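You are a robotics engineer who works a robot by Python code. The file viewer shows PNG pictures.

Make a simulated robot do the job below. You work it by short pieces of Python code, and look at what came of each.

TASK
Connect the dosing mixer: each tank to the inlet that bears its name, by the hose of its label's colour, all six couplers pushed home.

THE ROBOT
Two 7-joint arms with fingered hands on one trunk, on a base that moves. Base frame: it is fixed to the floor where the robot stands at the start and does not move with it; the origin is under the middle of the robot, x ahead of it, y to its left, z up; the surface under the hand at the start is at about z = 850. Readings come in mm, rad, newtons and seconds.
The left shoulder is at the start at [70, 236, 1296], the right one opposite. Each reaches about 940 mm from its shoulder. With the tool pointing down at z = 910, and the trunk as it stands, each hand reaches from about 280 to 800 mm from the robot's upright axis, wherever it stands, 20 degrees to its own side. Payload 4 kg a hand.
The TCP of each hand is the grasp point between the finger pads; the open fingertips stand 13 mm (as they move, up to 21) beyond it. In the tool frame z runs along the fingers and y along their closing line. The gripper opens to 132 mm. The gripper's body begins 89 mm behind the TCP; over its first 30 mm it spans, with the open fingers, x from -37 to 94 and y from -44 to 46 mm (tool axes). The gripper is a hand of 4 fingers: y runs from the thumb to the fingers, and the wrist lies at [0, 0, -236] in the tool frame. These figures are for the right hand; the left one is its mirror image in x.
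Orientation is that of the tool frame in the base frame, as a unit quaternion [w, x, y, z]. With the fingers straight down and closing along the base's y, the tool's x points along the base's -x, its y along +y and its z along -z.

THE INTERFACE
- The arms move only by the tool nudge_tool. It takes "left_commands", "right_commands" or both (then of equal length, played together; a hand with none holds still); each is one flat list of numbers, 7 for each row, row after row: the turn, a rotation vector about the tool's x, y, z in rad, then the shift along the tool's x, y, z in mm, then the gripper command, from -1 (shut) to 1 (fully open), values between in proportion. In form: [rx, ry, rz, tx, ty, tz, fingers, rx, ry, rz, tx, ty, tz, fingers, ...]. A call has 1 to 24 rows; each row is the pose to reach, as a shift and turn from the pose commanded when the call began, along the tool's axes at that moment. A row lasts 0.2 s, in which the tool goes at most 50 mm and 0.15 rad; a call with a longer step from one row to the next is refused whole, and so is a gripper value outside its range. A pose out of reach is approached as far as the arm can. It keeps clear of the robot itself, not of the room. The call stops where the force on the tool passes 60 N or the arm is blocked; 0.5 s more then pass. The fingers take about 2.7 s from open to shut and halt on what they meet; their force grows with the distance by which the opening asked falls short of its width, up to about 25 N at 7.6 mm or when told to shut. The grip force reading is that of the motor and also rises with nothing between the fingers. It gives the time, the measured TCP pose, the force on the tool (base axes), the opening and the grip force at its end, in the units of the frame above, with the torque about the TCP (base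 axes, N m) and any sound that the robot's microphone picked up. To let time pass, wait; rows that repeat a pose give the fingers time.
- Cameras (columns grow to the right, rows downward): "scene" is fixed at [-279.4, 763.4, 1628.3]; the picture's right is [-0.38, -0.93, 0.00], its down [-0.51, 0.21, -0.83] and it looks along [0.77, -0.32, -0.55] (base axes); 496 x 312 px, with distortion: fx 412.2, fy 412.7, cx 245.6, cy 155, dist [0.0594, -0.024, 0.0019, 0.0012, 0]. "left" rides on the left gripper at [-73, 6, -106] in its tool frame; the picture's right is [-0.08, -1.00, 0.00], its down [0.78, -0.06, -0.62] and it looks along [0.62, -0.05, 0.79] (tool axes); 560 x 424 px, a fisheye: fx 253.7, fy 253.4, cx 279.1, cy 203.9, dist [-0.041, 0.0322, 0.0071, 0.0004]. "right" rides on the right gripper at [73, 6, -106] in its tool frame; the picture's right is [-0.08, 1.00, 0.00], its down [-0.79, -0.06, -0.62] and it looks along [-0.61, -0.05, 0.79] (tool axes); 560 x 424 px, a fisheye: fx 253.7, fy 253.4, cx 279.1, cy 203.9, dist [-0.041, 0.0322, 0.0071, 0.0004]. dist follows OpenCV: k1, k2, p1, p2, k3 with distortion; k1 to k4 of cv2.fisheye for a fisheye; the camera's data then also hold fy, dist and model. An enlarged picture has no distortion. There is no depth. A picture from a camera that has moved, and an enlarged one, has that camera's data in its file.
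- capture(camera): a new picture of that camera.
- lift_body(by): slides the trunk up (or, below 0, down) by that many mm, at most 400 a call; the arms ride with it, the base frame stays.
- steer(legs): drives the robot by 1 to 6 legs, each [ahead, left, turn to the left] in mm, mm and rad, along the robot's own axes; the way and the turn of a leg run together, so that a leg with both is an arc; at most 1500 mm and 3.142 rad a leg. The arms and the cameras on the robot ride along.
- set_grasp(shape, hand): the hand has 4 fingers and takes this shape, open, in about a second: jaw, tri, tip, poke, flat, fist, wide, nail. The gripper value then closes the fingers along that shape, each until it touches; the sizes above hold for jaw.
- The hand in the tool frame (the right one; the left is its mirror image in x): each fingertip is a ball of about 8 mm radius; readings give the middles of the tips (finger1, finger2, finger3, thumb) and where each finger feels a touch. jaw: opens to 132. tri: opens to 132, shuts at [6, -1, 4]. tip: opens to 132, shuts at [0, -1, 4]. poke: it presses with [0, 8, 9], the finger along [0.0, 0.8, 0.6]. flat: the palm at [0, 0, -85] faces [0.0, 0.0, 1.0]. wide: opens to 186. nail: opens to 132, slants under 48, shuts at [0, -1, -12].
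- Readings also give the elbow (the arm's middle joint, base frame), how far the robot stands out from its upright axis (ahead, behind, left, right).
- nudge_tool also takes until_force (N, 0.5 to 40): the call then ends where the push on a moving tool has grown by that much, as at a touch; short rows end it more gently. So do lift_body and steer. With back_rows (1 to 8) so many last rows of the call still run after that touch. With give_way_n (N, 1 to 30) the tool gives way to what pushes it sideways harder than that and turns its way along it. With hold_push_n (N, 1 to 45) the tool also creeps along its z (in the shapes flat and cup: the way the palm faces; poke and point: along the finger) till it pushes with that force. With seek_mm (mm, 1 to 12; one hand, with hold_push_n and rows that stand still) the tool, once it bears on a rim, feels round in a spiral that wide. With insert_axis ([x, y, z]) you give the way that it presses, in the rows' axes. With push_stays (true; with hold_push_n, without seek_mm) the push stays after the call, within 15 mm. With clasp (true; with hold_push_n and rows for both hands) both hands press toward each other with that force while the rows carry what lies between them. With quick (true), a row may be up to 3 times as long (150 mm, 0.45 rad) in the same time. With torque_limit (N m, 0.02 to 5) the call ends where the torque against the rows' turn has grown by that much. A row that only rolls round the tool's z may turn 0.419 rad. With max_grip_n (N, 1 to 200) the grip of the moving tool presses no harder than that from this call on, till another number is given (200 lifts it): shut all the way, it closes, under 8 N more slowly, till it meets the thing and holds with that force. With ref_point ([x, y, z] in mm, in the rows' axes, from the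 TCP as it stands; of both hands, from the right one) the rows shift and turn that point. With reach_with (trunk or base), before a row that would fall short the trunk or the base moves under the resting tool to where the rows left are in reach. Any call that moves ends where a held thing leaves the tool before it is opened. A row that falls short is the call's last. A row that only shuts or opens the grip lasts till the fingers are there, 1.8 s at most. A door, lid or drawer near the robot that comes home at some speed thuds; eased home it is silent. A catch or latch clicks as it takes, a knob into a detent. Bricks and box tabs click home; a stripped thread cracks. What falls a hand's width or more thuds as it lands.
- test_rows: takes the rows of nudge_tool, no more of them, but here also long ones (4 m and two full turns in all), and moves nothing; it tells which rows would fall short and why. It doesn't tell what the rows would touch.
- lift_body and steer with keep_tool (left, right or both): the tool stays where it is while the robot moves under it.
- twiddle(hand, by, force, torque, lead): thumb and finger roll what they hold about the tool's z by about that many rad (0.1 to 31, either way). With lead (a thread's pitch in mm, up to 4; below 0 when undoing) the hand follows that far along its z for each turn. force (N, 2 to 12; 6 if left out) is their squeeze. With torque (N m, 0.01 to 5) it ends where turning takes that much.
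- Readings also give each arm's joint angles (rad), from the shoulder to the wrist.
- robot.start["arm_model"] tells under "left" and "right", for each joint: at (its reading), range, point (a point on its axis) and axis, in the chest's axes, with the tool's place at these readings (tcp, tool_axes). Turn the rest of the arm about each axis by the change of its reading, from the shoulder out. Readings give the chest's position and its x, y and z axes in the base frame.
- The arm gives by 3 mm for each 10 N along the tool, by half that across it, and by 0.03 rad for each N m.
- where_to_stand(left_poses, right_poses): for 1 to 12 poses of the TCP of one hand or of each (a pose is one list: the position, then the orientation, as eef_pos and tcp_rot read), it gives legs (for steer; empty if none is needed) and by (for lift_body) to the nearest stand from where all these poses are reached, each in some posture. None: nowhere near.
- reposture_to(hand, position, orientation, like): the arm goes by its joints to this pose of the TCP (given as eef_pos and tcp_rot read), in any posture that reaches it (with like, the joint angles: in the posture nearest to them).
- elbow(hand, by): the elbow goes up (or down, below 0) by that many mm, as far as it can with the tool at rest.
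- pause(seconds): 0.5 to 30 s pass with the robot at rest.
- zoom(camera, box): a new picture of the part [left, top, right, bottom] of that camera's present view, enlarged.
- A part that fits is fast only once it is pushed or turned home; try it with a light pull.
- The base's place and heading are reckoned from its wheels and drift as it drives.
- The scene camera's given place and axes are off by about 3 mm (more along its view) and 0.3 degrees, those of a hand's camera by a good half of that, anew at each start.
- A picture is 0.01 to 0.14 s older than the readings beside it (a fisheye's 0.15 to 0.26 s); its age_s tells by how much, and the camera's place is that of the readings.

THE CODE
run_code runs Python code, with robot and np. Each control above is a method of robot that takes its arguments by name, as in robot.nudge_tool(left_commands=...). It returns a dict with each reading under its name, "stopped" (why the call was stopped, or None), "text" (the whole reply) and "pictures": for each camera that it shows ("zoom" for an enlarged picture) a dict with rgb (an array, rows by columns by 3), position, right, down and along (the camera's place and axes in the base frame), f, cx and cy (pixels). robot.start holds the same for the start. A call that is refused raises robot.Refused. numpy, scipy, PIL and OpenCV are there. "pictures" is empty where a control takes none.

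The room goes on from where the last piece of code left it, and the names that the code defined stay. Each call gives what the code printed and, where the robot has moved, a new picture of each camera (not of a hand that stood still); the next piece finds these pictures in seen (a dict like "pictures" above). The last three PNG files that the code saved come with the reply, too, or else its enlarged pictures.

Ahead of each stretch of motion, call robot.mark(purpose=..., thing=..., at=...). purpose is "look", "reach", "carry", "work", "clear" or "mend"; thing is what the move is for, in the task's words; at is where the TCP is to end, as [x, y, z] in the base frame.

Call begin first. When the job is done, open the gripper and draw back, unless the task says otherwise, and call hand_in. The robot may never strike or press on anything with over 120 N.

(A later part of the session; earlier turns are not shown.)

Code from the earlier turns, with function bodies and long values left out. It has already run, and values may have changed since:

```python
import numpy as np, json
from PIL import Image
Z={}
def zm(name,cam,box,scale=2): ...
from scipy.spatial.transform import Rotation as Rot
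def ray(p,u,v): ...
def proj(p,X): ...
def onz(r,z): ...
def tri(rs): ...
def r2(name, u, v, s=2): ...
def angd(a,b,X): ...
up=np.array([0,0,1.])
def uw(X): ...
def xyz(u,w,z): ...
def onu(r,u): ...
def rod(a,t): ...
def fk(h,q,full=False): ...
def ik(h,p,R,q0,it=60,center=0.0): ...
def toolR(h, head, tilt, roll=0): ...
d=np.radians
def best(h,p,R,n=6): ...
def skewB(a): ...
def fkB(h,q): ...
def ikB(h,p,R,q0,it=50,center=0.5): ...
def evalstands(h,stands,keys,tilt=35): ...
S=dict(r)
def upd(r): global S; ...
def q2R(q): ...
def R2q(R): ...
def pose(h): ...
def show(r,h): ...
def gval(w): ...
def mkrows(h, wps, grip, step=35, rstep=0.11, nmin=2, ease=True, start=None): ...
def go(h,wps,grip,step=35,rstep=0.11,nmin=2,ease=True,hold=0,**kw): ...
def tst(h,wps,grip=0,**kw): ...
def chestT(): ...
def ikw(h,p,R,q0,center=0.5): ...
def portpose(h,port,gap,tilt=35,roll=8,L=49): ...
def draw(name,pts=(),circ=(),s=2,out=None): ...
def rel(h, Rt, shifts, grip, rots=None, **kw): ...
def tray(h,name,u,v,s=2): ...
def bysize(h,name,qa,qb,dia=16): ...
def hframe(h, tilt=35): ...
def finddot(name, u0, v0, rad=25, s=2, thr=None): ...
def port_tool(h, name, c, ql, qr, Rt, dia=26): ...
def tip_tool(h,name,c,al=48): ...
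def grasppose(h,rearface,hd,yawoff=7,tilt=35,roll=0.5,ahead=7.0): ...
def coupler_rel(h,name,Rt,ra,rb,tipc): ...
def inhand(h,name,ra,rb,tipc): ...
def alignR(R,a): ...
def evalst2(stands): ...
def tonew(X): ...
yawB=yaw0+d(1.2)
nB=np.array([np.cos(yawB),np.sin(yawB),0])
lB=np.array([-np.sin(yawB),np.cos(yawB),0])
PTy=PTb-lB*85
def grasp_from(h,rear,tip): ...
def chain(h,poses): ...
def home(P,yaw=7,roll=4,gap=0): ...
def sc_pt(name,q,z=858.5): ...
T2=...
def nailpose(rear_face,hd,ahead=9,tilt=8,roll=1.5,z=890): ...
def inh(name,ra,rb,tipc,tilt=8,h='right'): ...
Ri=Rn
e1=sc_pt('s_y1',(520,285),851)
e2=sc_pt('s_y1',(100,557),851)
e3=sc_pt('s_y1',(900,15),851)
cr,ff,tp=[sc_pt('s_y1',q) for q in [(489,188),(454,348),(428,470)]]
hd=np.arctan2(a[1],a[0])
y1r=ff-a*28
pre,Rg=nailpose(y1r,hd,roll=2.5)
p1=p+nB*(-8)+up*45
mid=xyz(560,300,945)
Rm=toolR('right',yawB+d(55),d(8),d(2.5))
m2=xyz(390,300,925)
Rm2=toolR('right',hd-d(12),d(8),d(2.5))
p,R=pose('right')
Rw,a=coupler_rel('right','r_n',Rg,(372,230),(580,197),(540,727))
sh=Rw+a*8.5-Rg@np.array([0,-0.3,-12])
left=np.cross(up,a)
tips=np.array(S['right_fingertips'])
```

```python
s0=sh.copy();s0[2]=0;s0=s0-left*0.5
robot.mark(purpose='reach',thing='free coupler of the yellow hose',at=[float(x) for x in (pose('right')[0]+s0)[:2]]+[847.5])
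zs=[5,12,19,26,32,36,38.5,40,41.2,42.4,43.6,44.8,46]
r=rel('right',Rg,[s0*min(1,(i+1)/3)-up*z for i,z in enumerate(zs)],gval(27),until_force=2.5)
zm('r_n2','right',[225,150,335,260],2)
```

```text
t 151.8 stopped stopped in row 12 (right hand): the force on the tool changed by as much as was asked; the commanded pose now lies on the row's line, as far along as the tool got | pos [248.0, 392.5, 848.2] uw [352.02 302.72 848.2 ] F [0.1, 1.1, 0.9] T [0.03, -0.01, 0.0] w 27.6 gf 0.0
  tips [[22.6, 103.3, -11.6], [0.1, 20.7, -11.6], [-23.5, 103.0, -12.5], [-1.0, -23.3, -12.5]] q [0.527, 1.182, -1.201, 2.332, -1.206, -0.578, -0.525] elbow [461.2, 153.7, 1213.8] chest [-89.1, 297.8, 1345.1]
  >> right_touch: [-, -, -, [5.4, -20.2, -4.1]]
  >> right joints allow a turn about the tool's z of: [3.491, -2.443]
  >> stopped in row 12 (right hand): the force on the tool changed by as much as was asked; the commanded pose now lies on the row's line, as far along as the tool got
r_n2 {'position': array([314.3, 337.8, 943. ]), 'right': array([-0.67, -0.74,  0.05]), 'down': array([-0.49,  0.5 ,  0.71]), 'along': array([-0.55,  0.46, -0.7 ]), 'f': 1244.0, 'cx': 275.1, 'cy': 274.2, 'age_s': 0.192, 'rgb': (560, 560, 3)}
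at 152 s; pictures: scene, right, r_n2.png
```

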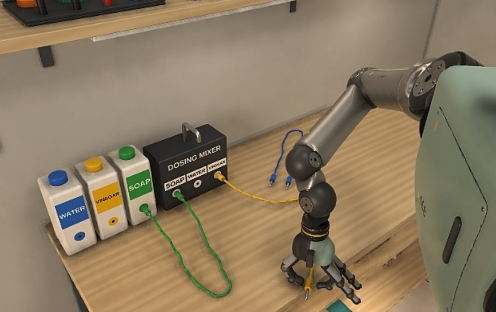

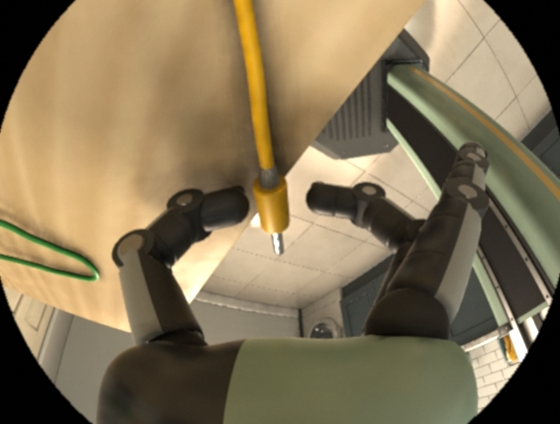

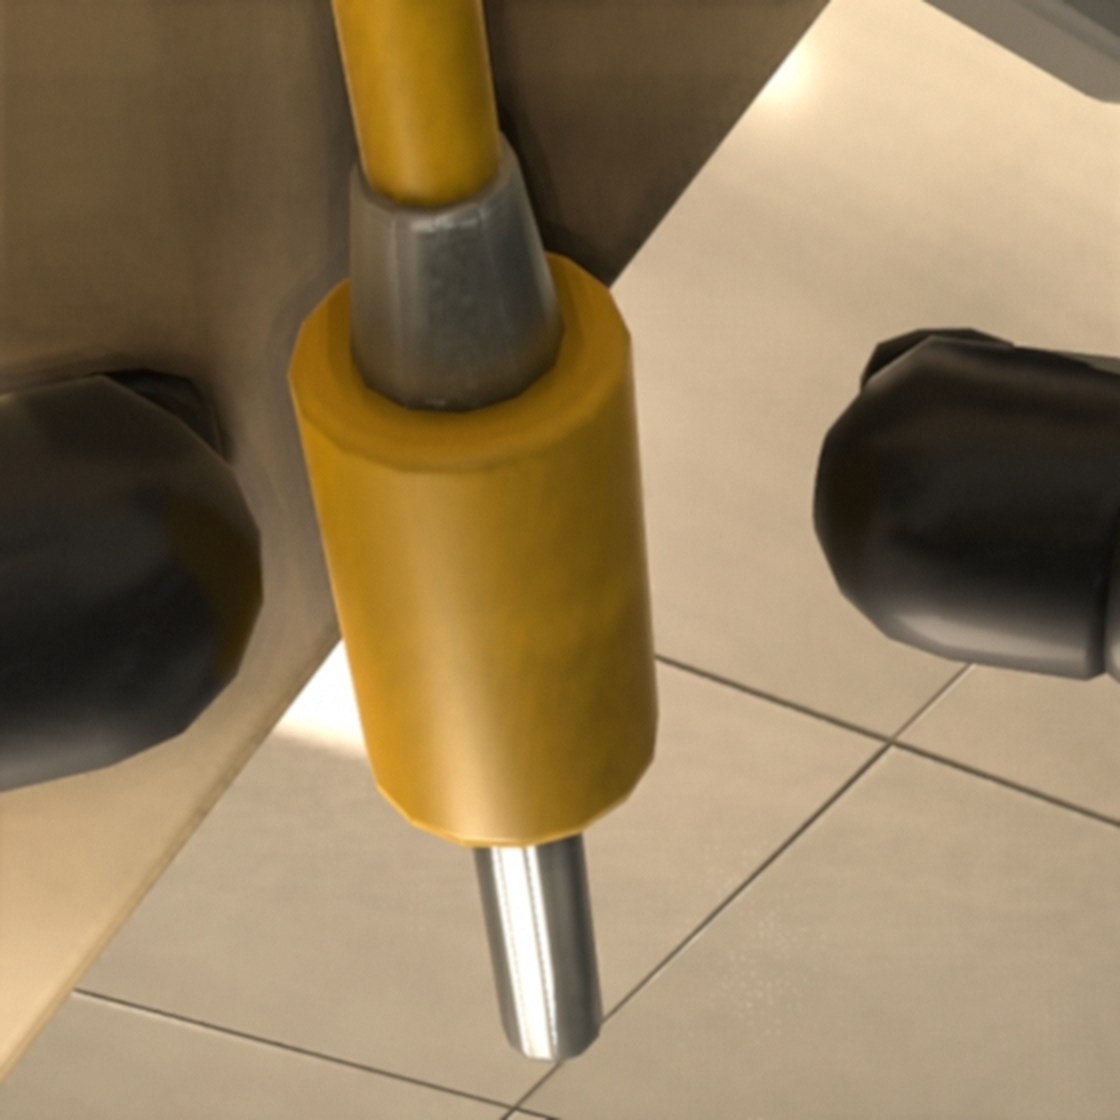

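```python
TT,aT=inh('r_n2',(290,375),(630,335),(553,1030))
s=-left*2.6
r=rel('right',Rg,[s,s,s,s],[gval(27),gval(27),-1,-1])
zm('r_n3','right',[225,150,335,260],2)
```

```text
rel. pads: rear [-8.65 -1.54 -1.55] tip [44.04 -1.45 -0.93] yaw(y) 0.1 pitch 0.7
t 154.1 stopped None | pos [248.3, 394.5, 847.2] uw [352.9  304.54 847.2 ] F [0.4, -0.1, -0.5] T [0.0, 0.03, -0.01] w 9.1 gf 25.1
  tips [[23.0, 89.2, -1.2], [0.2, 9.8, -12.7], [-22.9, 90.2, -2.3], [0.4, -16.2, -12.4]] q [0.529, 1.182, -1.199, 2.327, -1.208, -0.572, -0.529] elbow [461.2, 153.7, 1213.8] chest [-89.0, 297.8, 1345.1]
  >> left_mean force: [0.05, 0.11, -0.04]
  >> right_mean force: [0.06, 0.23, 0.72]
  >> right_touch: [-, [-0.5, 6.5, -10.5], -, [-0.1, -8.9, -11.8]]
  >> right joints allow a turn about the tool's z of: [3.491, -2.443]
r_n3 {'position': array([315. , 338.2, 942. ]), 'right': array([-0.67, -0.74,  0.05]), 'down': array([-0.49,  0.5 ,  0.72]), 'along': array([-0.55,  0.46, -0.7 ]), 'f': 1244.0, 'cx': 275.1, 'cy': 274.2, 'age_s': 0.21, 'rgb': (560, 560, 3)}
at 154 s; pictures: scene, right, r_n3.png
```

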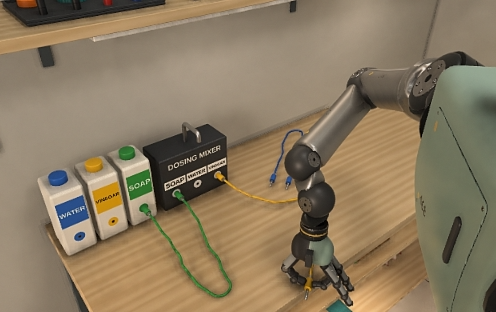

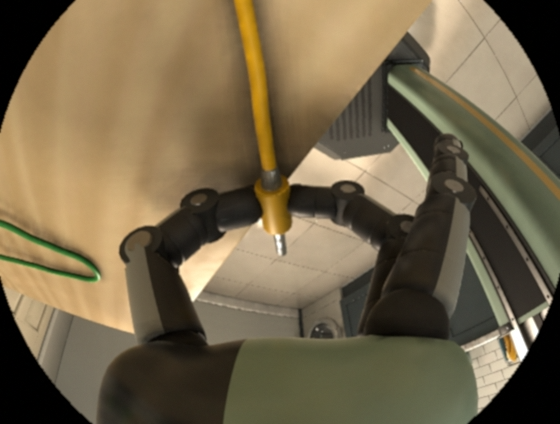

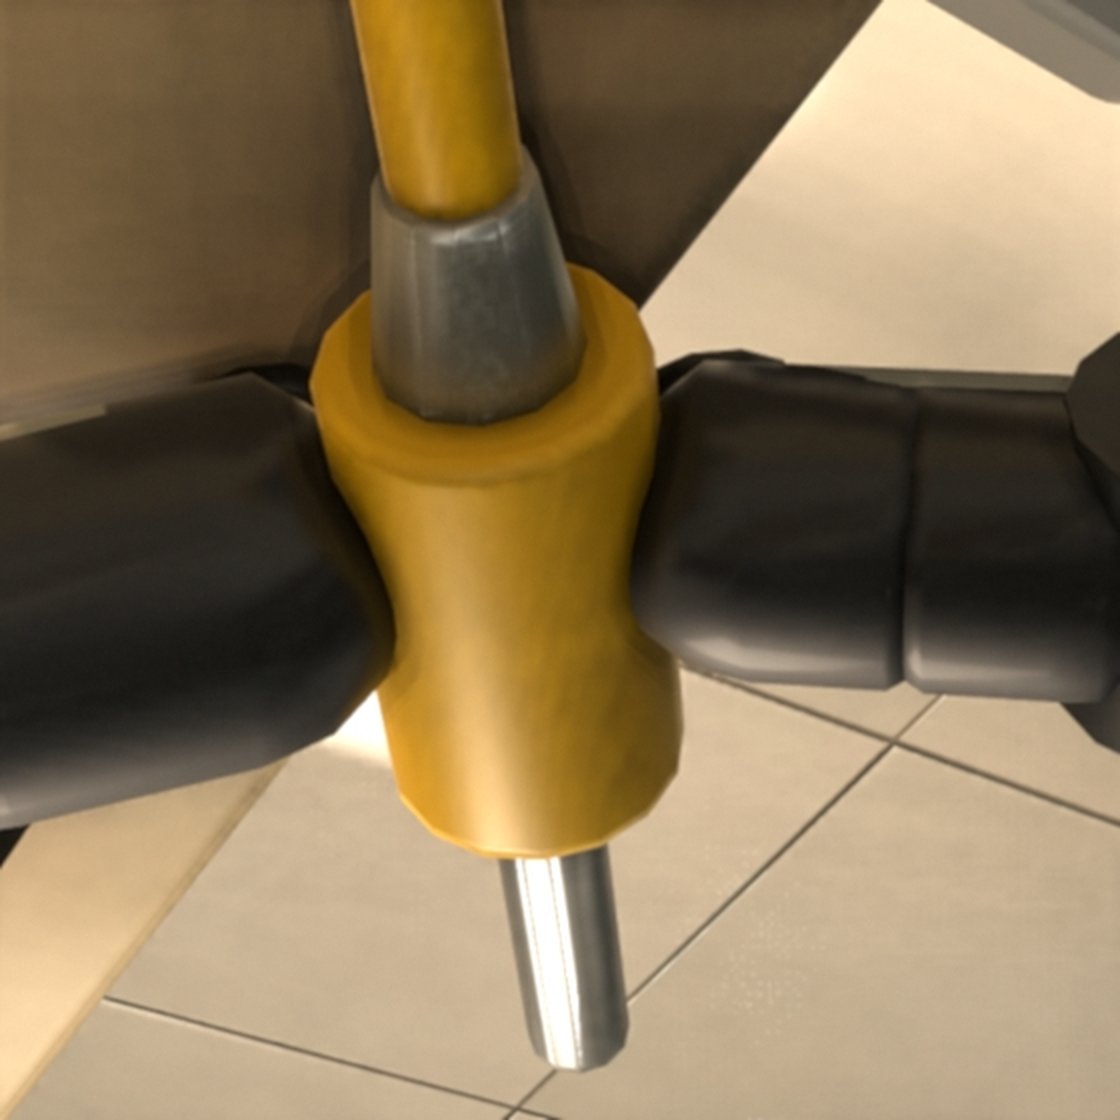

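```python
TT,aT=inh('r_n3',(310,388),(655,350),(579,1042))
Ri=alignR(toolR('right',yawB,d(8),d(3)),aT)
P=PTy;tgt=P-nB*17-Ri@TT;print(tgt,uw(tgt))
p,R=pose('right')
w1=(p+up*22+nB*6,R)
w2=(xyz(420,400,915),toolR('right',hd-d(35),d(8),d(3)))
w3=(xyz(540,545,920),toolR('right',yawB+d(32),d(8),d(3)))
w4=(tgt-nB*45+up*8,Ri)
r=tst('right',[w1,w2,w3,w4,(tgt,Ri),(tgt+nB*45,Ri)],-1,step=35,rstep=0.11)
```

```text
rel. pads: rear [-9.15 -0.5   0.03] tip [43.54  0.09  0.31] yaw(y) 0.6 pitch 0.3
[519.14 774.05 887.56] [722.97 588.19 887.56]
Traceback (most recent call last):
  File "code98", line 9, in <module>
    r=tst('right',[w1,w2,w3,w4,(tgt,Ri),(tgt+nB*45,Ri)],-1,step=35,rstep=0.11)
  File "code11", line 44, in tst
    rows=mkrows(h,wps,grip,**kw); r=robot.test_rows(**{h+'_commands':rows}); print(len(rows)//7,'rows:',r['text']); return r
                                    ~~~~~~~~~~~~~~~^^^^^^^^^^^^^^^^^^^^^^^^
Refused: commands must be a list of 7 to 168 entries
at 154 s; pictures: none, as the robot has not moved
```

```python
r=tst('right',[w1,w2,w3,w4,(tgt,Ri)],-1,step=38,rstep=0.12)
chain('right',[w2,w3,(tgt,Ri),(tgt+nB*45,Ri)])
print(T2.keys() if hasattr(T2,'keys') else T2)
```

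```text
23 rows: every row is in reach
right fingertips at the last pose, as now bent (base frame): [[472.0, 853.0, 890.0], [514.0, 783.0, 900.0], [515.0, 866.0, 897.0], [522.0, 757.0, 900.0]]
every row is in reach
right fingertips at the last pose, as now bent (base frame): [[515.0, 866.0, 890.0], [558.0, 796.0, 900.0], [558.0, 879.0, 897.0], [565.0, 770.0, 900.0]]
dict_keys(['y2', 'y1', 'b1', 'b2', 'Tb', 'Ty', 'Mw', 'Mv'])
at 154 s; pictures: scene
```

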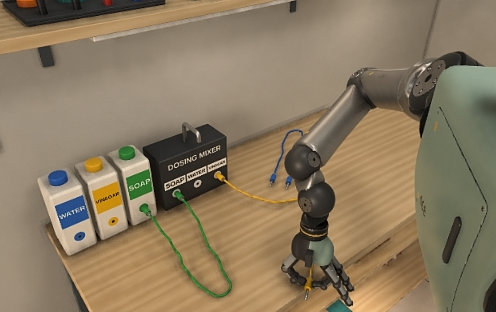

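```python
robot.mark(purpose='carry',thing='yellow hose coupler to the VINEGAR tank',at=[float(x) for x in tgt])
r=go('right',[w1,w2,w3,w4,(tgt,Ri)],-1,step=38,rstep=0.12)
zm('r_i','right',[225,165,335,275],2)
```

```text
t 159.9 stopped None | pos [518.4, 774.7, 887.5] uw [722.45 589.03 887.5 ] F [-0.3, -0.2, 0.4] T [0.02, 0.0, 0.02] w 9.1 gf 25.4
  tips [[22.4, 84.2, 1.5], [0.2, 9.8, -12.7], [-23.5, 77.7, 3.8], [0.4, -16.2, -12.4]] q [1.374, 0.267, -1.73, 0.511, -1.182, -0.002, 1.028] elbow [368.8, 492.6, 1272.7] chest [-88.3, 300.3, 1343.0]
  >> right_touch: [-, [0.2, 5.7, -11.1], -, [0.1, -8.8, -12.6]]
  >> right joints allow a turn about the tool's z of: [6.283, -4.538]
r_i {'position': array([433.1, 750.6, 981.9]), 'right': array([-0.2 ,  0.98,  0.06]), 'down': array([0.69, 0.1 , 0.71]), 'along': array([ 0.69,  0.19, -0.7 ]), 'f': 1231.6, 'cx': 275.1, 'cy': 195.4, 'age_s': 0.194, 'rgb': (560, 560, 3)}
at 160 s; pictures: scene, right, r_i.png
```

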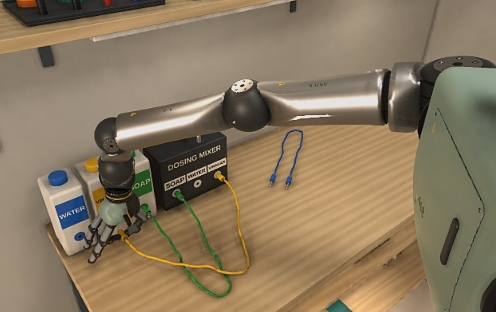

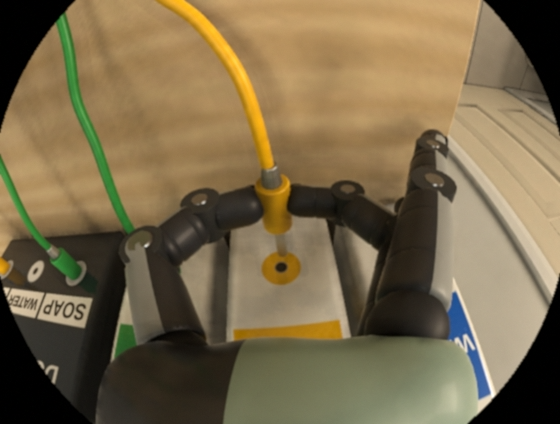

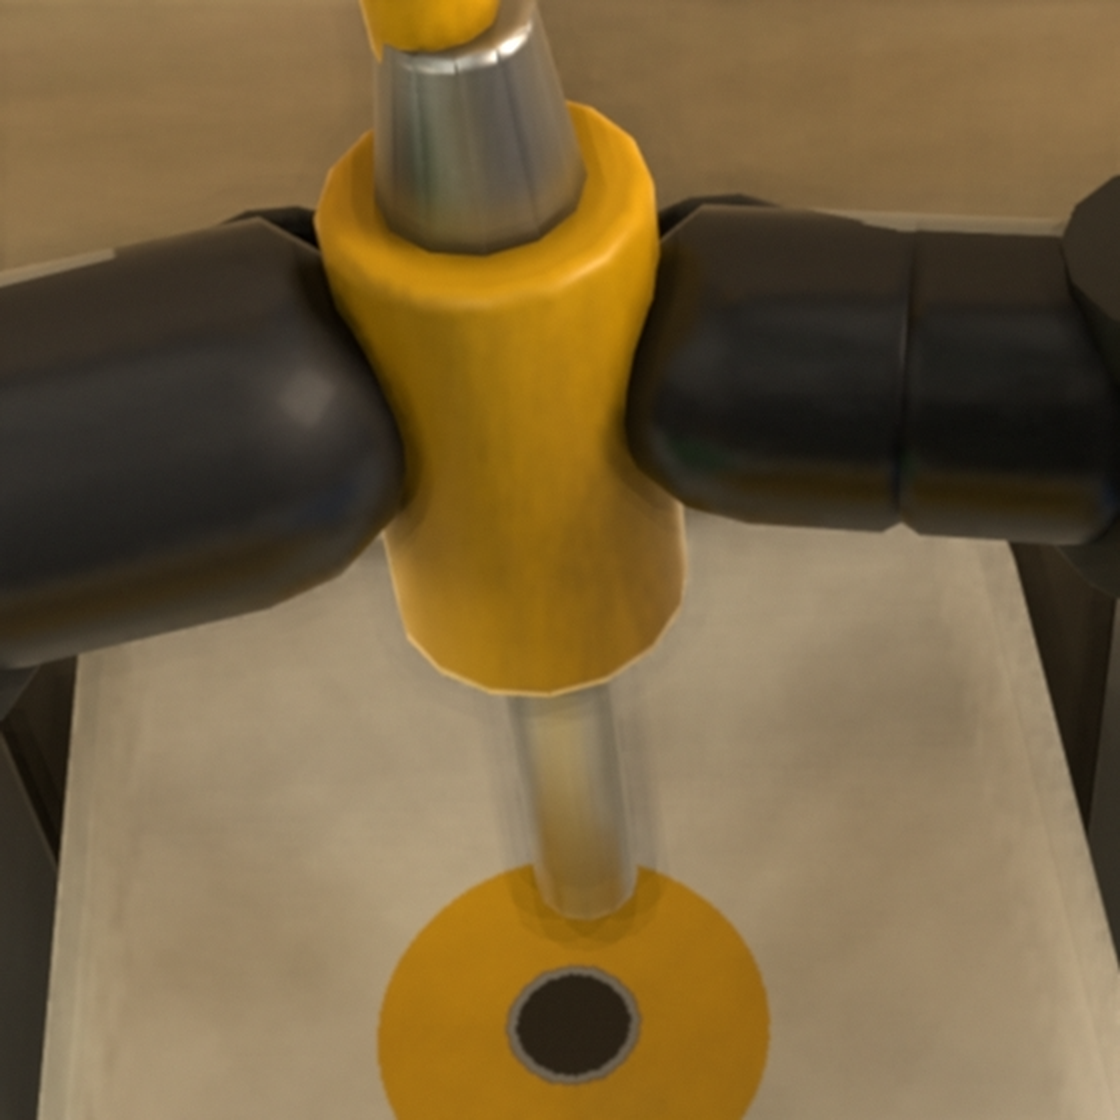

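```python
TT,aT=inh('r_i',(315,220),(656,187),(586,886))
for dia in (26,25.4,25):
    Pt=port_tool('right','r_i',(574,1025),(378,1038),(770,1013),Ri,dia)
    dv=Ri@(Pt-TT);print(dia,'ahead',dv@nB,'left',dv@lB,'up',dv[2],' hole uw',uw(pose('right')[0]+Ri@Pt))
v=Ri@aT;print('axis',np.degrees(v@lB),np.degrees(v[2]))
```

```text
rel. pads: rear [-9.23 -0.39 -0.51] tip [43.45  0.52  0.84] yaw(y) 1.0 pitch 1.5
26 ahead 21.56696196505773 left -2.2103023952071594 up -3.4460306404324927  hole uw [785.87 586.22 896.55]
25.4 ahead 18.210252180503808 left -2.077334577127528 up -1.5052946489141867  hole uw [782.51 586.35 898.49]
25 ahead 15.972445657467865 left -1.988689365074441 up -0.2114706545686635  hole uw [780.27 586.44 899.78]
axis 0.2854645204153188 1.1898186592822944
at 160 s; pictures: none, as the robot has not moved
```

```python
off=-lB*2.0-up*0.8
robot.mark(purpose='work',thing='yellow coupler into the VINEGAR tank port',at=[float(x) for x in pose('right')[0]+off+nB*28])
ds=[4,8,12,15,17.5,20,22.5,25,27,29]
r=rel('right',Ri,[off*min(1,(i+1)/2)+nB*x for i,x in enumerate(ds)],-1,until_force=9)
zm('r_i2','right',[225,165,335,275],2)
```

```text
t 162.6 stopped stopped in row 10 (right hand): the force on the tool changed by as much as was asked; the commanded pose now lies on the row's line, as far along as the tool got | pos [540.1, 779.5, 888.0] uw [744.61 587.27 888.  ] F [-3.7, -1.7, 2.2] T [0.05, -0.02, 0.03] w 9.1 gf 24.7
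  tips [[22.4, 84.2, 1.5], [0.2, 9.8, -12.7], [-23.5, 77.7, 3.8], [-0.9, -14.4, -13.5]] q [1.391, 0.106, -2.253, 0.26, -1.026, 0.504, 1.169] elbow [333.3, 520.2, 1265.2] chest [-90.2, 299.5, 1344.4]
  >> right_touch: [-, [-0.2, 5.3, -10.8], -, [0.2, -8.9, -12.0]]
  >> right joints allow a turn about the tool's z of: [1.745, -4.538]
  >> stopped in row 10 (right hand): the force on the tool changed by as much as was asked; the commanded pose now lies on the row's line, as far along as the tool got
r_i2 {'position': array([458.2, 757.5, 981. ]), 'right': array([-0.21,  0.98,  0.06]), 'down': array([0.69, 0.1 , 0.71]), 'along': array([ 0.69,  0.19, -0.7 ]), 'f': 1231.6, 'cx': 275.1, 'cy': 195.4, 'age_s': 0.207, 'rgb': (560, 560, 3)}
at 163 s; pictures: scene, right, r_i2.png
```

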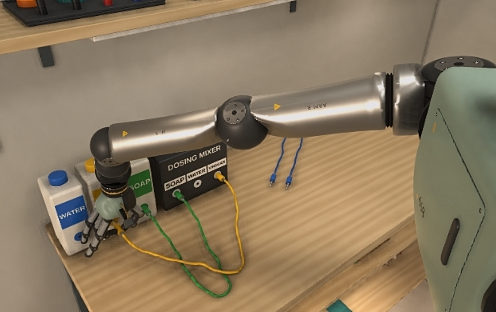

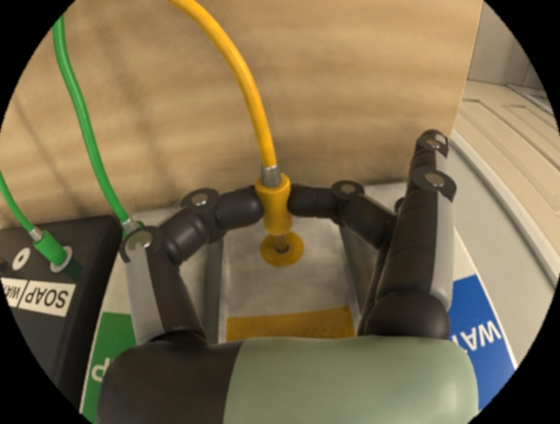

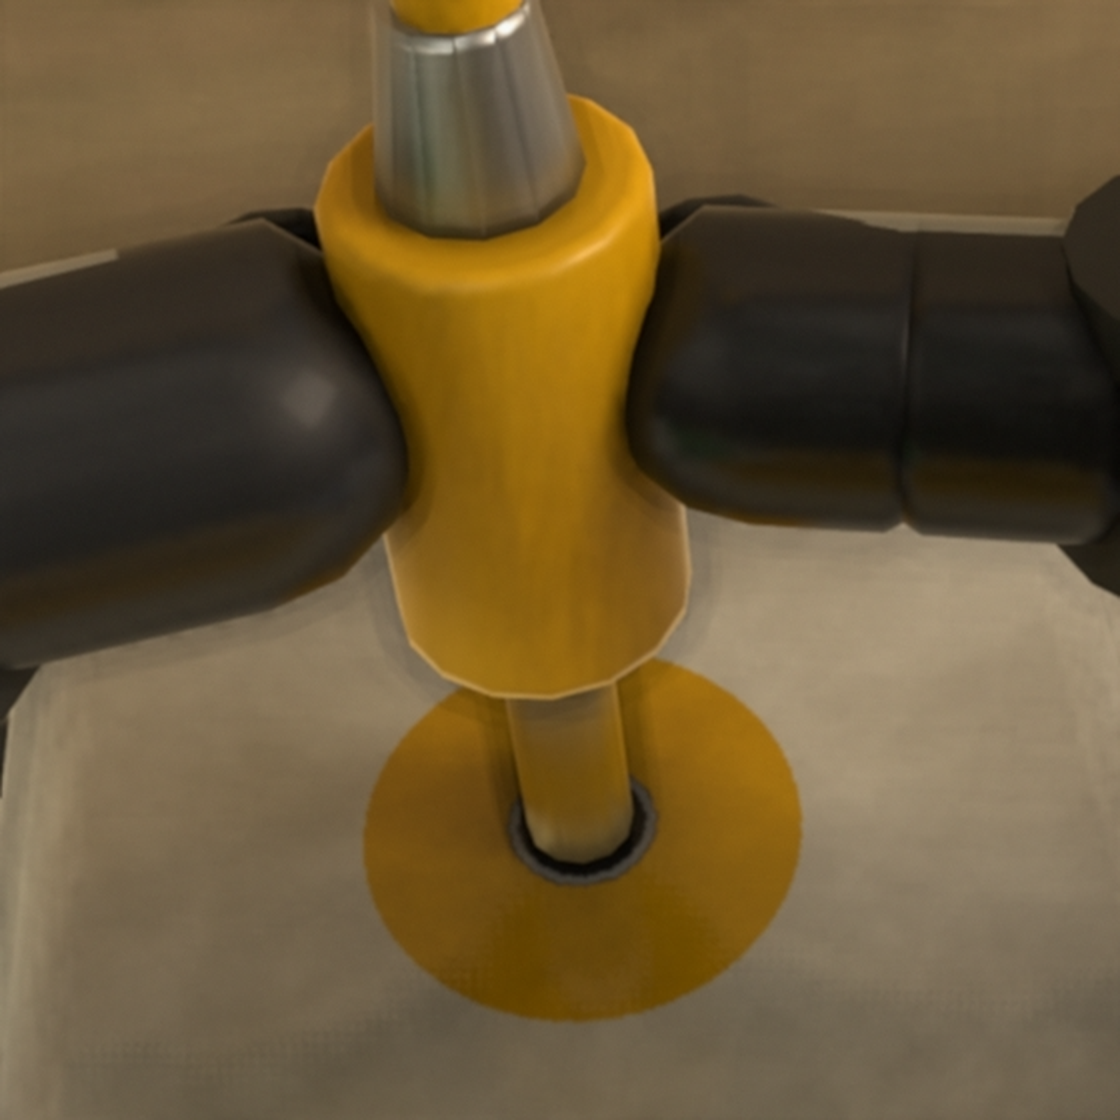

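```python
Rr=bysize('right','r_i2',(315,210),(655,175),15)
for dia in (26,25.4,25):
    Pt=port_tool('right','r_i2',(583,828),(364,845),(802,820),Ri,dia)
    dv=Ri@(Pt-Rr);print(dia,'rear face to port: ahead',dv@nB,'left',dv@lB,'up',dv[2],' hole uw',uw(pose('right')[0]+Ri@Pt))
print('rear rel pads',Ri@(Rr-np.array([0,0,-12.]))@nB)
p,R=pose('right');print(np.degrees(Rot.from_matrix(R@Ri.T).as_rotvec()))
chain('right',[(p+nB*x,Ri) for x in (5,10,15,20,25,30,35)])
```

```text
26 rear face to port: ahead 51.3231354118186 left 0.40860085688119707 up -1.3907677475059252  hole uw [784.92 586.83 897.47]
25.4 rear face to port: ahead 48.49964352934428 left 0.48671214944296726 up 0.5401149943769147  hole uw [782.09 586.91 899.4 ]
25 rear face to port: ahead 46.61731560769475 left 0.5387863444841455 up 1.8273701556321131  hole uw [780.21 586.96 900.69]
rear rel pads -9.405761340061622
[-0.03 -0.07 -0.05]
right hand would fall short: row 4, 5, 6, 7 (row 4: joint 3 at its end (1 is at the shoulder); short by 4.0 mm and 0.0 rad; another posture of the arm reaches the last pose; with reach_with the robot looks for a place from which the rows are in reach)
right fingertips at the last pose, as now bent (base frame): [[531.0, 864.0, 886.0], [572.0, 799.0, 899.0], [576.0, 871.0, 890.0], [579.0, 774.0, 900.0]]
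at 163 s; pictures: scene
```

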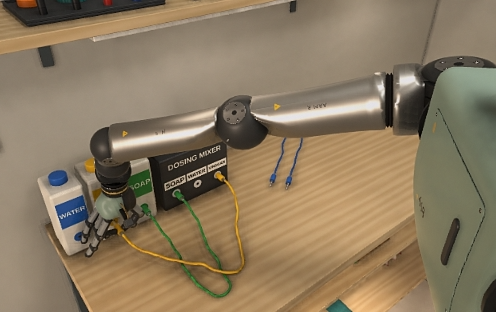

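```python
print(T2)
print('left',pose('left')[0],uw(pose('left')[0]),S['left_elbow'],uw(np.array(S['left_elbow'])),S['left_joint angles'])
print({k:v for k,v in S.items() if 'trunk' in k or 'stands' in k or 'robot' in k})
T2['Mw']=(T2['Mw'][0],T2['Mw'][1],T2['Mw'][2],T2['Mw'][3],8,22)
st=[(0,309,42,z) for z in (1344,1300,1250,1200,1160,1120)]+[(0,380,42,z) for z in (1344,1250,1200)]
sc,qq=evalst2(st)
print(list(T2))
for s_,c in zip(st,sc): print(s_,np.round(c,2))
print(np.round(qq[3],2))
```

```text
{'y2': (668, 318, 856, 63, 8, 1), 'y1': (362, 300, 866, 128, 20, -10), 'b1': (700, 112, 856, 127, 8, 1), 'b2': (660, 83, 856, 127, 8, 1), 'Tb': (752, 672, 890, 4, 8, 4), 'Ty': (752, 587, 890, 4, 8, 4), 'Mw': (752, 333, 890, 4, 8, 20), 'Mv': (752, 263, 890, 4, 8, 4)}
left [-286.1  829.8 1149.2] [ -30.69  877.2  1149.2 ] [-562.0, 532.3, 1505.6] [-381.58  673.49 1505.6 ] [0.717, 2.22, -0.703, 2.513, -0.874, 0.113, 0.66]
{'trunk travel left (down, up)': [-823.0, 117.0], 'robot x, y, heading': [-89.9, 295.7, 1.031], 'stands out': [822.0, 288.0, 609.0, 352.0]}
['y2', 'y1', 'b1', 'b2', 'Tb', 'Ty', 'Mw', 'Mv']
(0, 309, 42, 1344) [ 0.46  0.11  0.37  0.44 -0.23  0.5   0.64  0.39]
(0, 309, 42, 1300) [ 0.38  0.    0.26  0.33 -0.1   0.46  0.55  0.31]
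(0, 309, 42, 1250) [ 0.29 -0.9   0.12  0.25  0.29  0.33  0.45  0.22]
(0, 309, 42, 1200) [ 0.21 -1.71 -0.2   0.47  0.41  0.27  0.35  0.14]
(0, 309, 42, 1160) [ 0.14 -2.22 -1.01  0.52  0.41  0.26  0.27  0.09]
(0, 309, 42, 1120) [ 0.09 -2.46 -1.85  0.43  0.36  0.25  0.2   0.04]
(0, 380, 42, 1344) [0.5  0.11 0.39 0.51 0.48 0.45 0.67 0.42]
(0, 380, 42, 1250) [ 0.27 -0.95  0.12  0.49  0.42  0.3   0.44  0.19]
(0, 380, 42, 1200) [ 0.14 -1.52  0.02  0.59  0.31  0.27  0.31  0.07]
[[ 1.76  1.27 -1.92  1.75 -1.26  0.03  0.12]
 [-0.46  0.06  0.2   2.51  0.76 -2.01  2.44]
 [ 1.48  1.52 -1.58  1.39 -1.47  0.15 -1.61]
 [ 0.01  1.91 -0.55  1.67 -1.    0.43 -1.4 ]
 [ 1.24  0.03 -0.04  0.44 -0.31 -1.52 -0.61]
 [ 1.72  0.29 -2.16  0.66 -1.19  0.42  1.12]
 [ 1.57  1.32 -1.64  1.52 -1.12  0.14  0.91]
 [ 1.87  1.26 -1.97  1.51 -1.32  0.03  0.91]]
at 163 s; pictures: none, as the robot has not moved
```

```python
for c in ('left','right'):
    pic=robot.capture(camera=c)['pictures'][c];Z[c+'_f']=pic
    print(c,uw(pic['position']),pic['along']@nB,pic['along']@lB,pic['along'][2])
    Image.fromarray(pic['rgb']).resize((1120,848),Image.LANCZOS).save(c+'_f.png')
pl,Rl=pose('left');print(Rl.T@nB,Rl.T@lB,Rl.T@up)
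```

```text
left [-109.32  797.63 1212.8 ] 0.6298656119307257 0.6299258773118727 -0.4544
right [659.85 590.21 981.  ] 0.7144826464309446 -0.020528953919619286 -0.6993
[0.67 0.67 0.31] [ 0.61 -0.74  0.28] [ 0.42  0.   -0.91]
at 163 s; pictures: left_f.png, right_f.png
```

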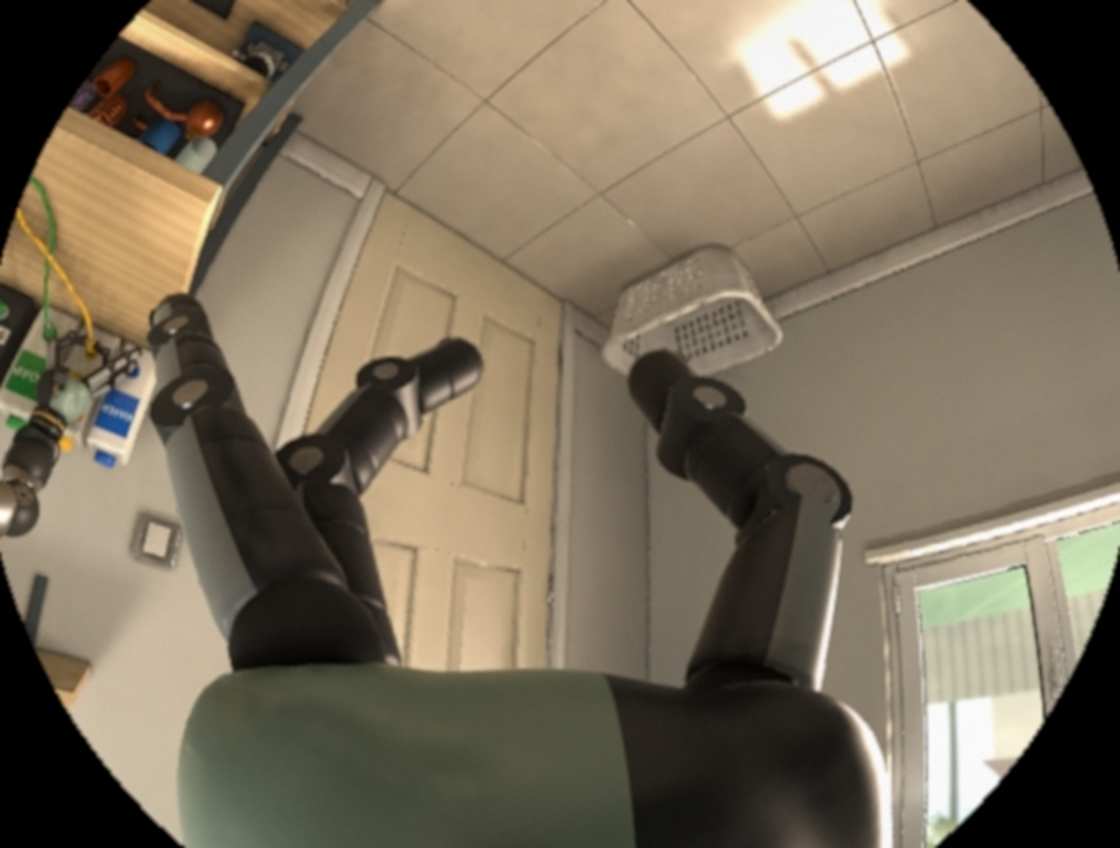

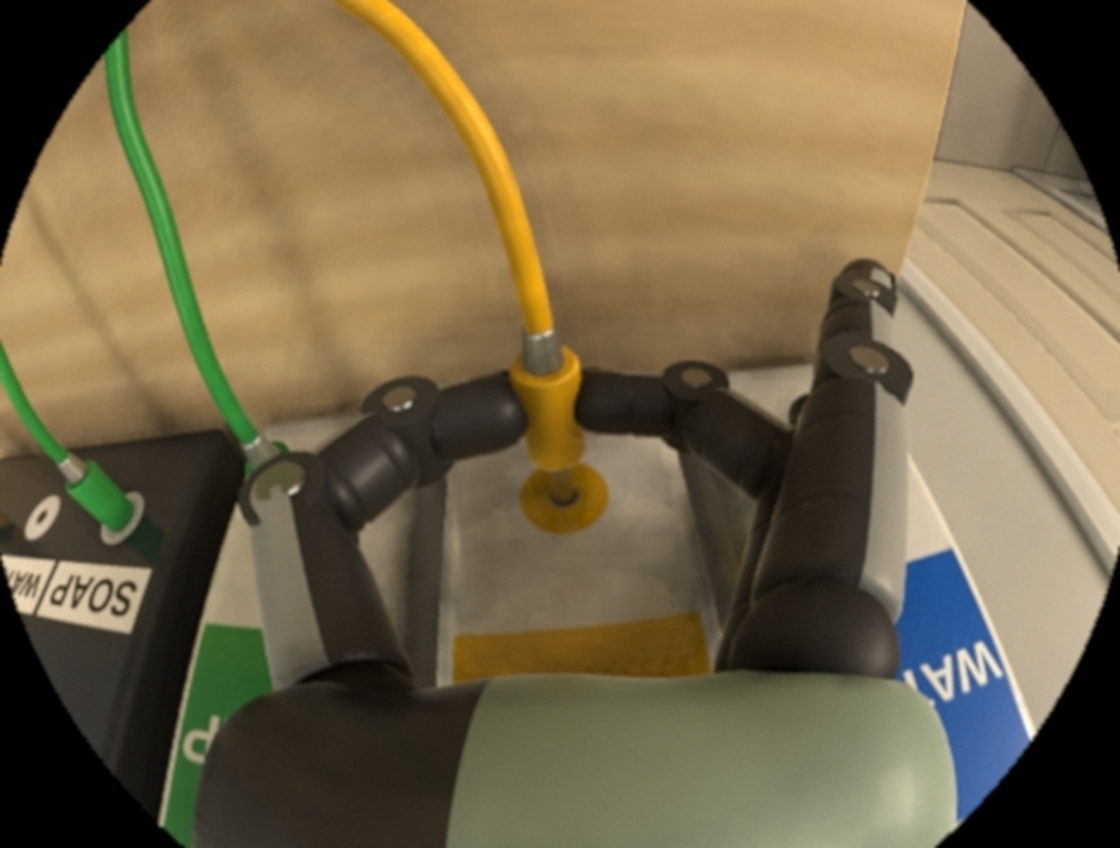

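```python
fr=[0.35,0.7,1,1,1]
ds=[1.5,3,4.5,6,7]
r=rel('right',Ri,[nB*x-lB*1.3*f+up*0.5*f for x,f in zip(ds,fr)],-1,rots=[up*d(2)*f for f in fr],until_force=8)
zm('r_i3','right',[225,165,335,275],2)
```

```text
t 164.0 stopped stopped in row 5 (right hand): the force on the tool changed by as much as was asked; the commanded pose now lies on the row's line, as far along as the tool got | pos [542.2, 778.1, 887.3] uw [746.2  585.32 887.3 ] F [-4.4, -1.2, 1.2] T [-0.03, -0.07, -0.02] w 9.2 gf 25.1
  tips [[22.4, 84.2, 1.5], [0.2, 9.8, -12.7], [-23.5, 77.7, 3.8], [-0.9, -14.4, -13.5]] q [1.398, 0.112, -2.285, 0.278, -1.009, 0.531, 1.157] elbow [336.6, 517.6, 1262.4] chest [-90.4, 299.6, 1344.4]
  >> right_touch: [-, [-0.8, 5.7, -10.4], -, [0.4, -8.9, -12.6]]
  >> right joints allow a turn about the tool's z of: [1.92, -4.538]
  >> stopped in row 5 (right hand): the force on the tool changed by as much as was asked; the commanded pose now lies on the row's line, as far along as the tool got
r_i3 {'position': array([459.3, 753.3, 982.6]), 'right': array([-0.24,  0.97,  0.06]), 'down': array([0.69, 0.13, 0.71]), 'along': array([ 0.68,  0.21, -0.7 ]), 'f': 1231.6, 'cx': 275.1, 'cy': 195.4, 'age_s': 0.197, 'rgb': (560, 560, 3)}
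at 164 s; pictures: scene, r_i3.png
```

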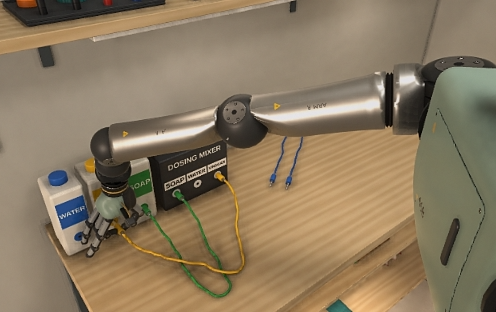

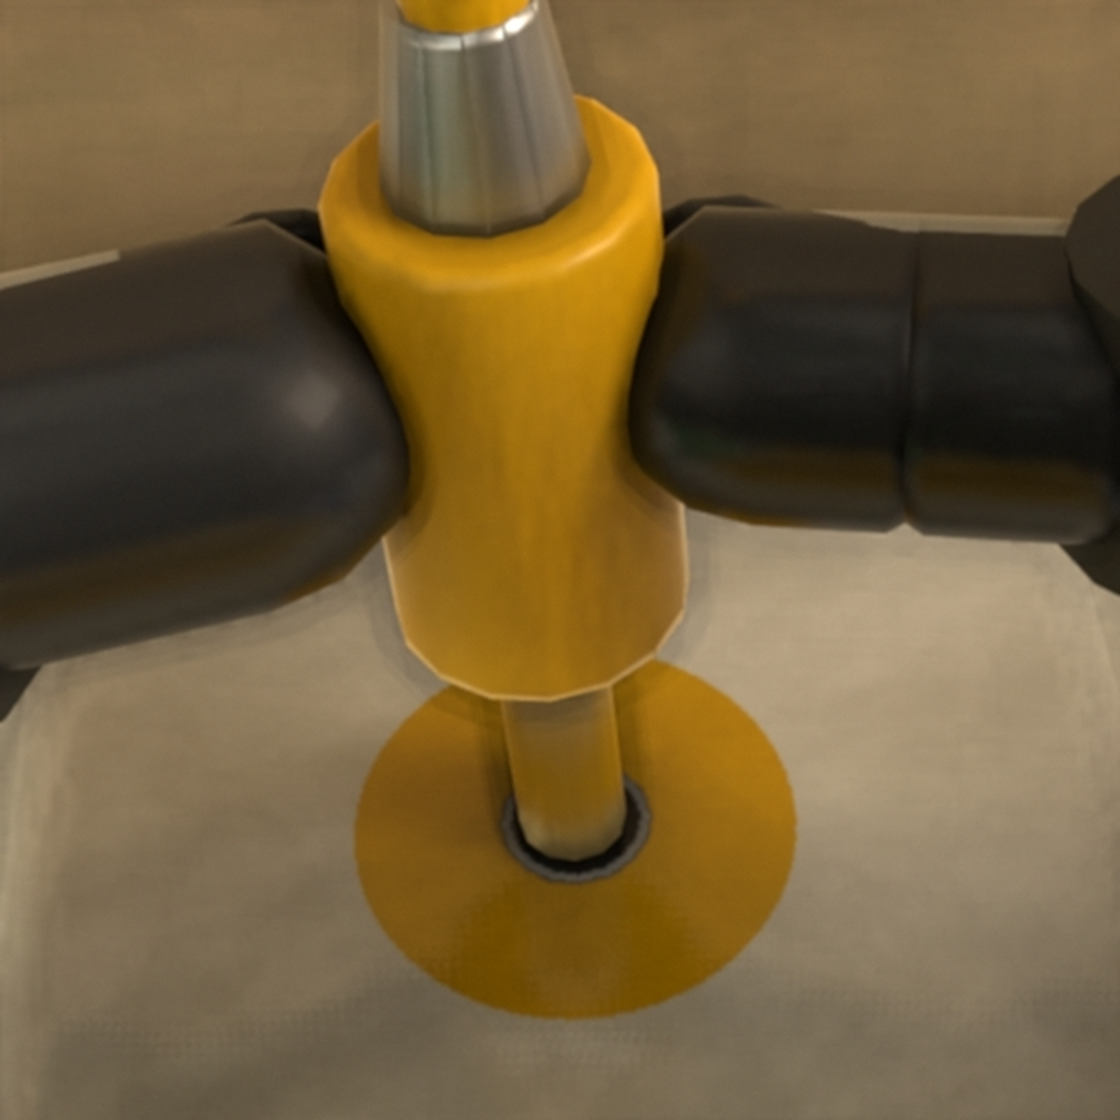

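```python
print(list(Z))
ks=[k for k in Z if k.startswith('r_')]
ims=[]
for k in ks:
    im=Image.fromarray(Z[k]['rgb']).resize((280,280));
    from PIL import ImageDraw
    ImageDraw.Draw(im).text((4,4),k+' u%.1f'%uw(Z[k]['position'])[0],fill=(255,255,255));ims.append(im)
n=len(ims);W=6;sheet=Image.new('RGB',(280*W,280*((n+W-1)//W)))
for i,im in enumerate(ims): sheet.paste(im,(280*(i%W),280*(i//W)))
sheet.save('sheet.png')
```

```text
['s_tanks', 's_mixer', 's_yel', 's_gb', 'r_coup', 'r_mix', 'l_coup', 's_all', 's_shelf', 's_edge', 's_hand', 'l_base', 'r_base', 'l_g', 'l_t', 'l_g2', 's_h', 'l_t2', 'l_b2', 'l_g3', 'l_g4', 'r_p', 'l_g5', 'l_p1', 'l_pb', 'l_ps', 'l_pv', 'l_p2', 'l_p3', 's_g1', 'r_g1', 'l_g4b', 'l_g5b', 'l_p2b', 'l_g5c', 'l_n', 'l_p2c', 'l_p2d', 'l_p2e', 'l_p2f', 's_all2', 'r_y', 'r_m', 'r_t', 'l_shelf', 'r_shelf', 'r_g', 'r_g4', 's_y', 'r_g5', 'r_p1', 'r_n', 'r_n4', 'r_n5', 'r_p2', 'r_p3', 'r_p4', 'r_p5', 'r_p6', 's_y1', 'r_n2', 'r_n3', 'r_i', 'r_i2', 'left_f', 'right_f', 'r_i3']
at 164 s; pictures: sheet.png
```

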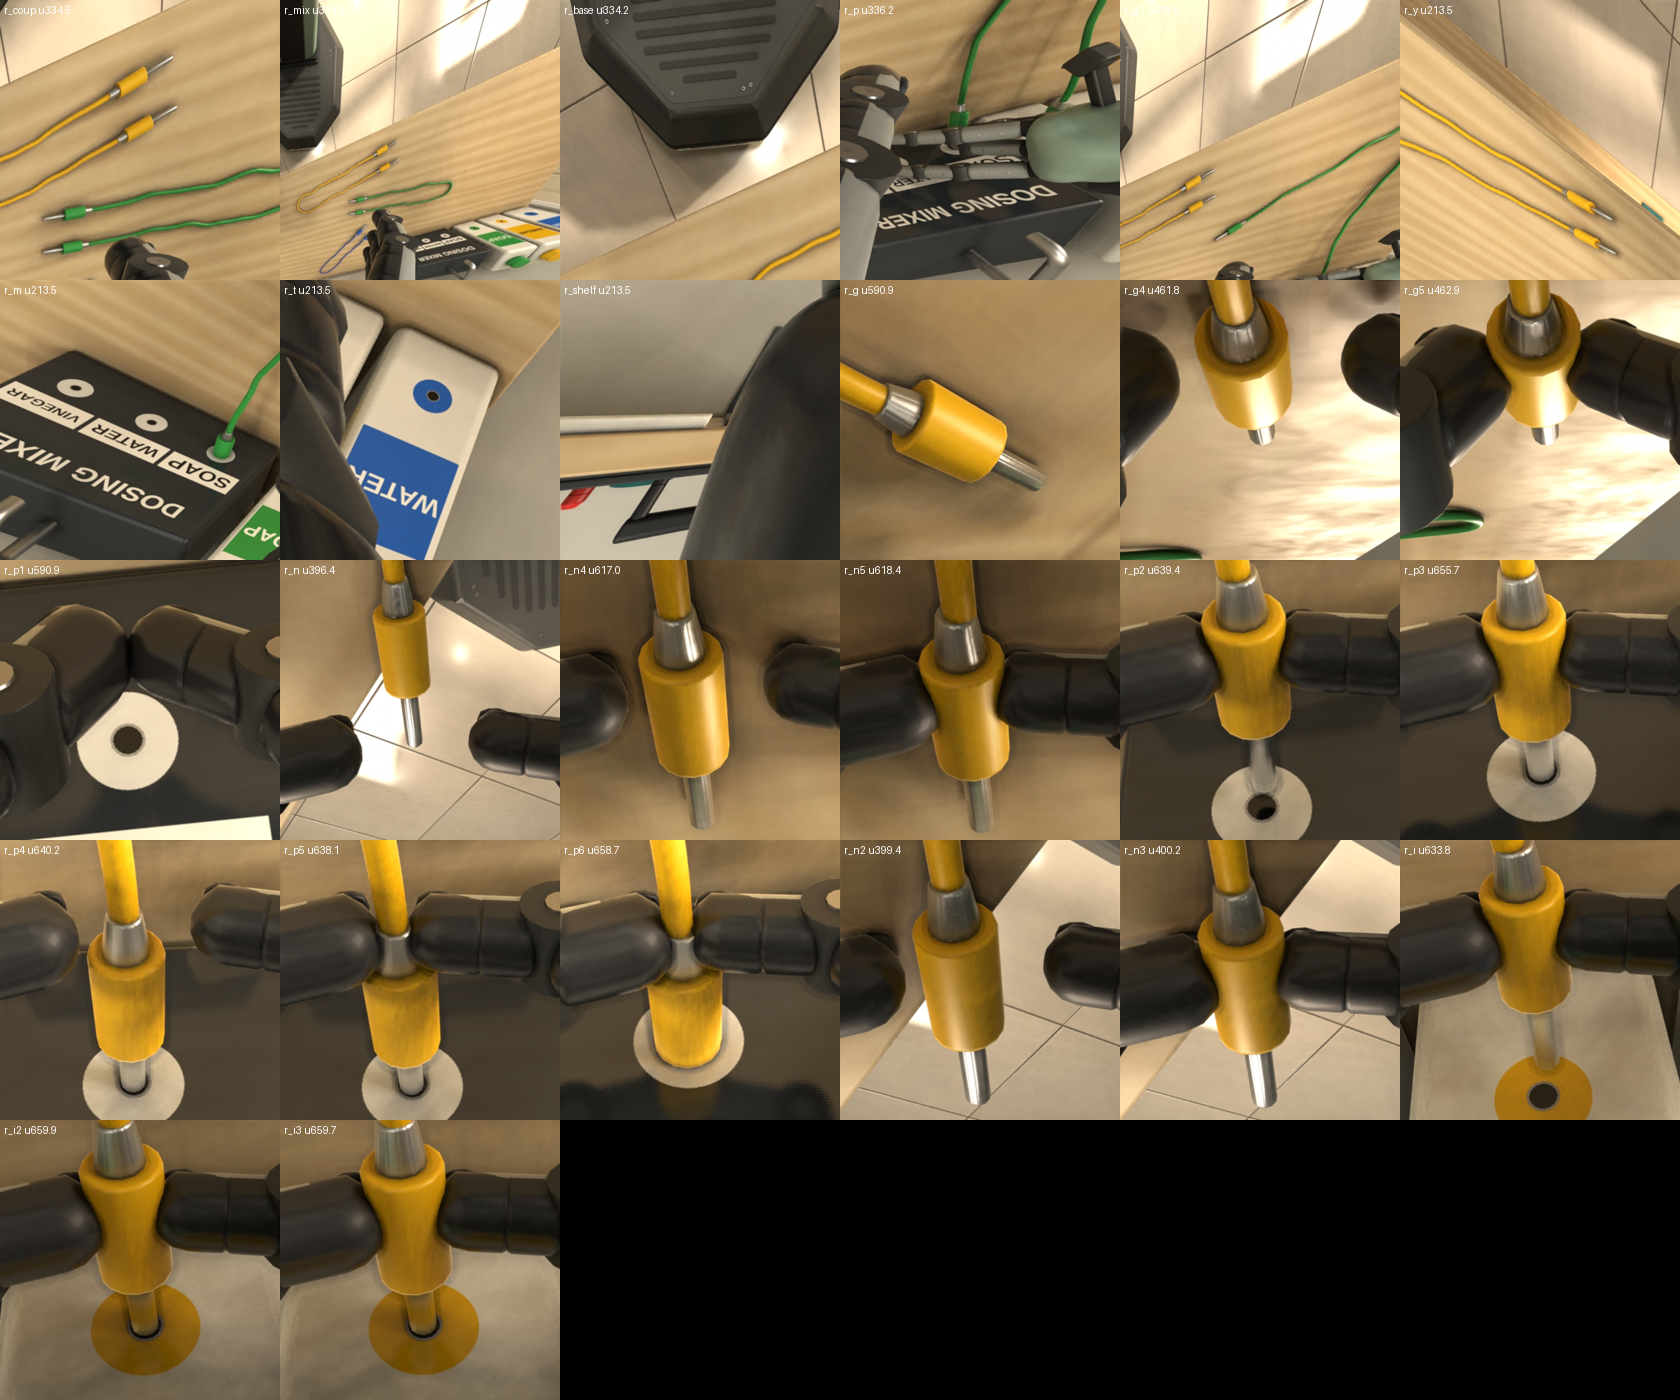

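```python
Ri2=rod(up,d(2))@Ri
robot.mark(purpose='work',thing='yellow coupler in the VINEGAR tank: shift the pinch to its rear cone',at=[float(x) for x in pose('right')[0]-nB*17])
s1=-nB*1.5+lB*1.0
s2=-nB*17.5+lB*1.2
r=rel('right',Ri2,[s1,s1,(s1+s2)/2,s2],[-1,gval(22),gval(22),gval(22)],rots=[up*0,up*0,up*d(1),up*d(2)])
Ri4=rod(up,d(4))@Ri
zm('r_i4','right',[225,150,335,260],2)
```

```text
t 166.1 stopped None | pos [526.9, 774.1, 886.0] uw [730.4  585.97 886.  ] F [1.4, -0.8, -0.3] T [-0.01, 0.0, 0.02] w 22.8 gf 0.0
  tips [[23.3, 99.4, -9.9], [0.5, 18.5, -11.5], [-23.4, 101.8, -12.2], [0.0, -19.7, -13.3]] q [1.436, 0.26, -2.004, 0.553, -1.082, 0.225, 1.094] elbow [374.6, 493.1, 1284.3] chest [-89.3, 299.2, 1343.4]
  >> right joints allow a turn about the tool's z of: [2.443, -4.538]
r_i4 {'position': array([444.7, 744.1, 983.5]), 'right': array([-0.28,  0.96,  0.06]), 'down': array([0.69, 0.15, 0.71]), 'along': array([ 0.67,  0.24, -0.7 ]), 'f': 1244.0, 'cx': 275.1, 'cy': 274.2, 'age_s': 0.212, 'rgb': (560, 560, 3)}
at 166 s; pictures: scene, right, r_i4.png
```

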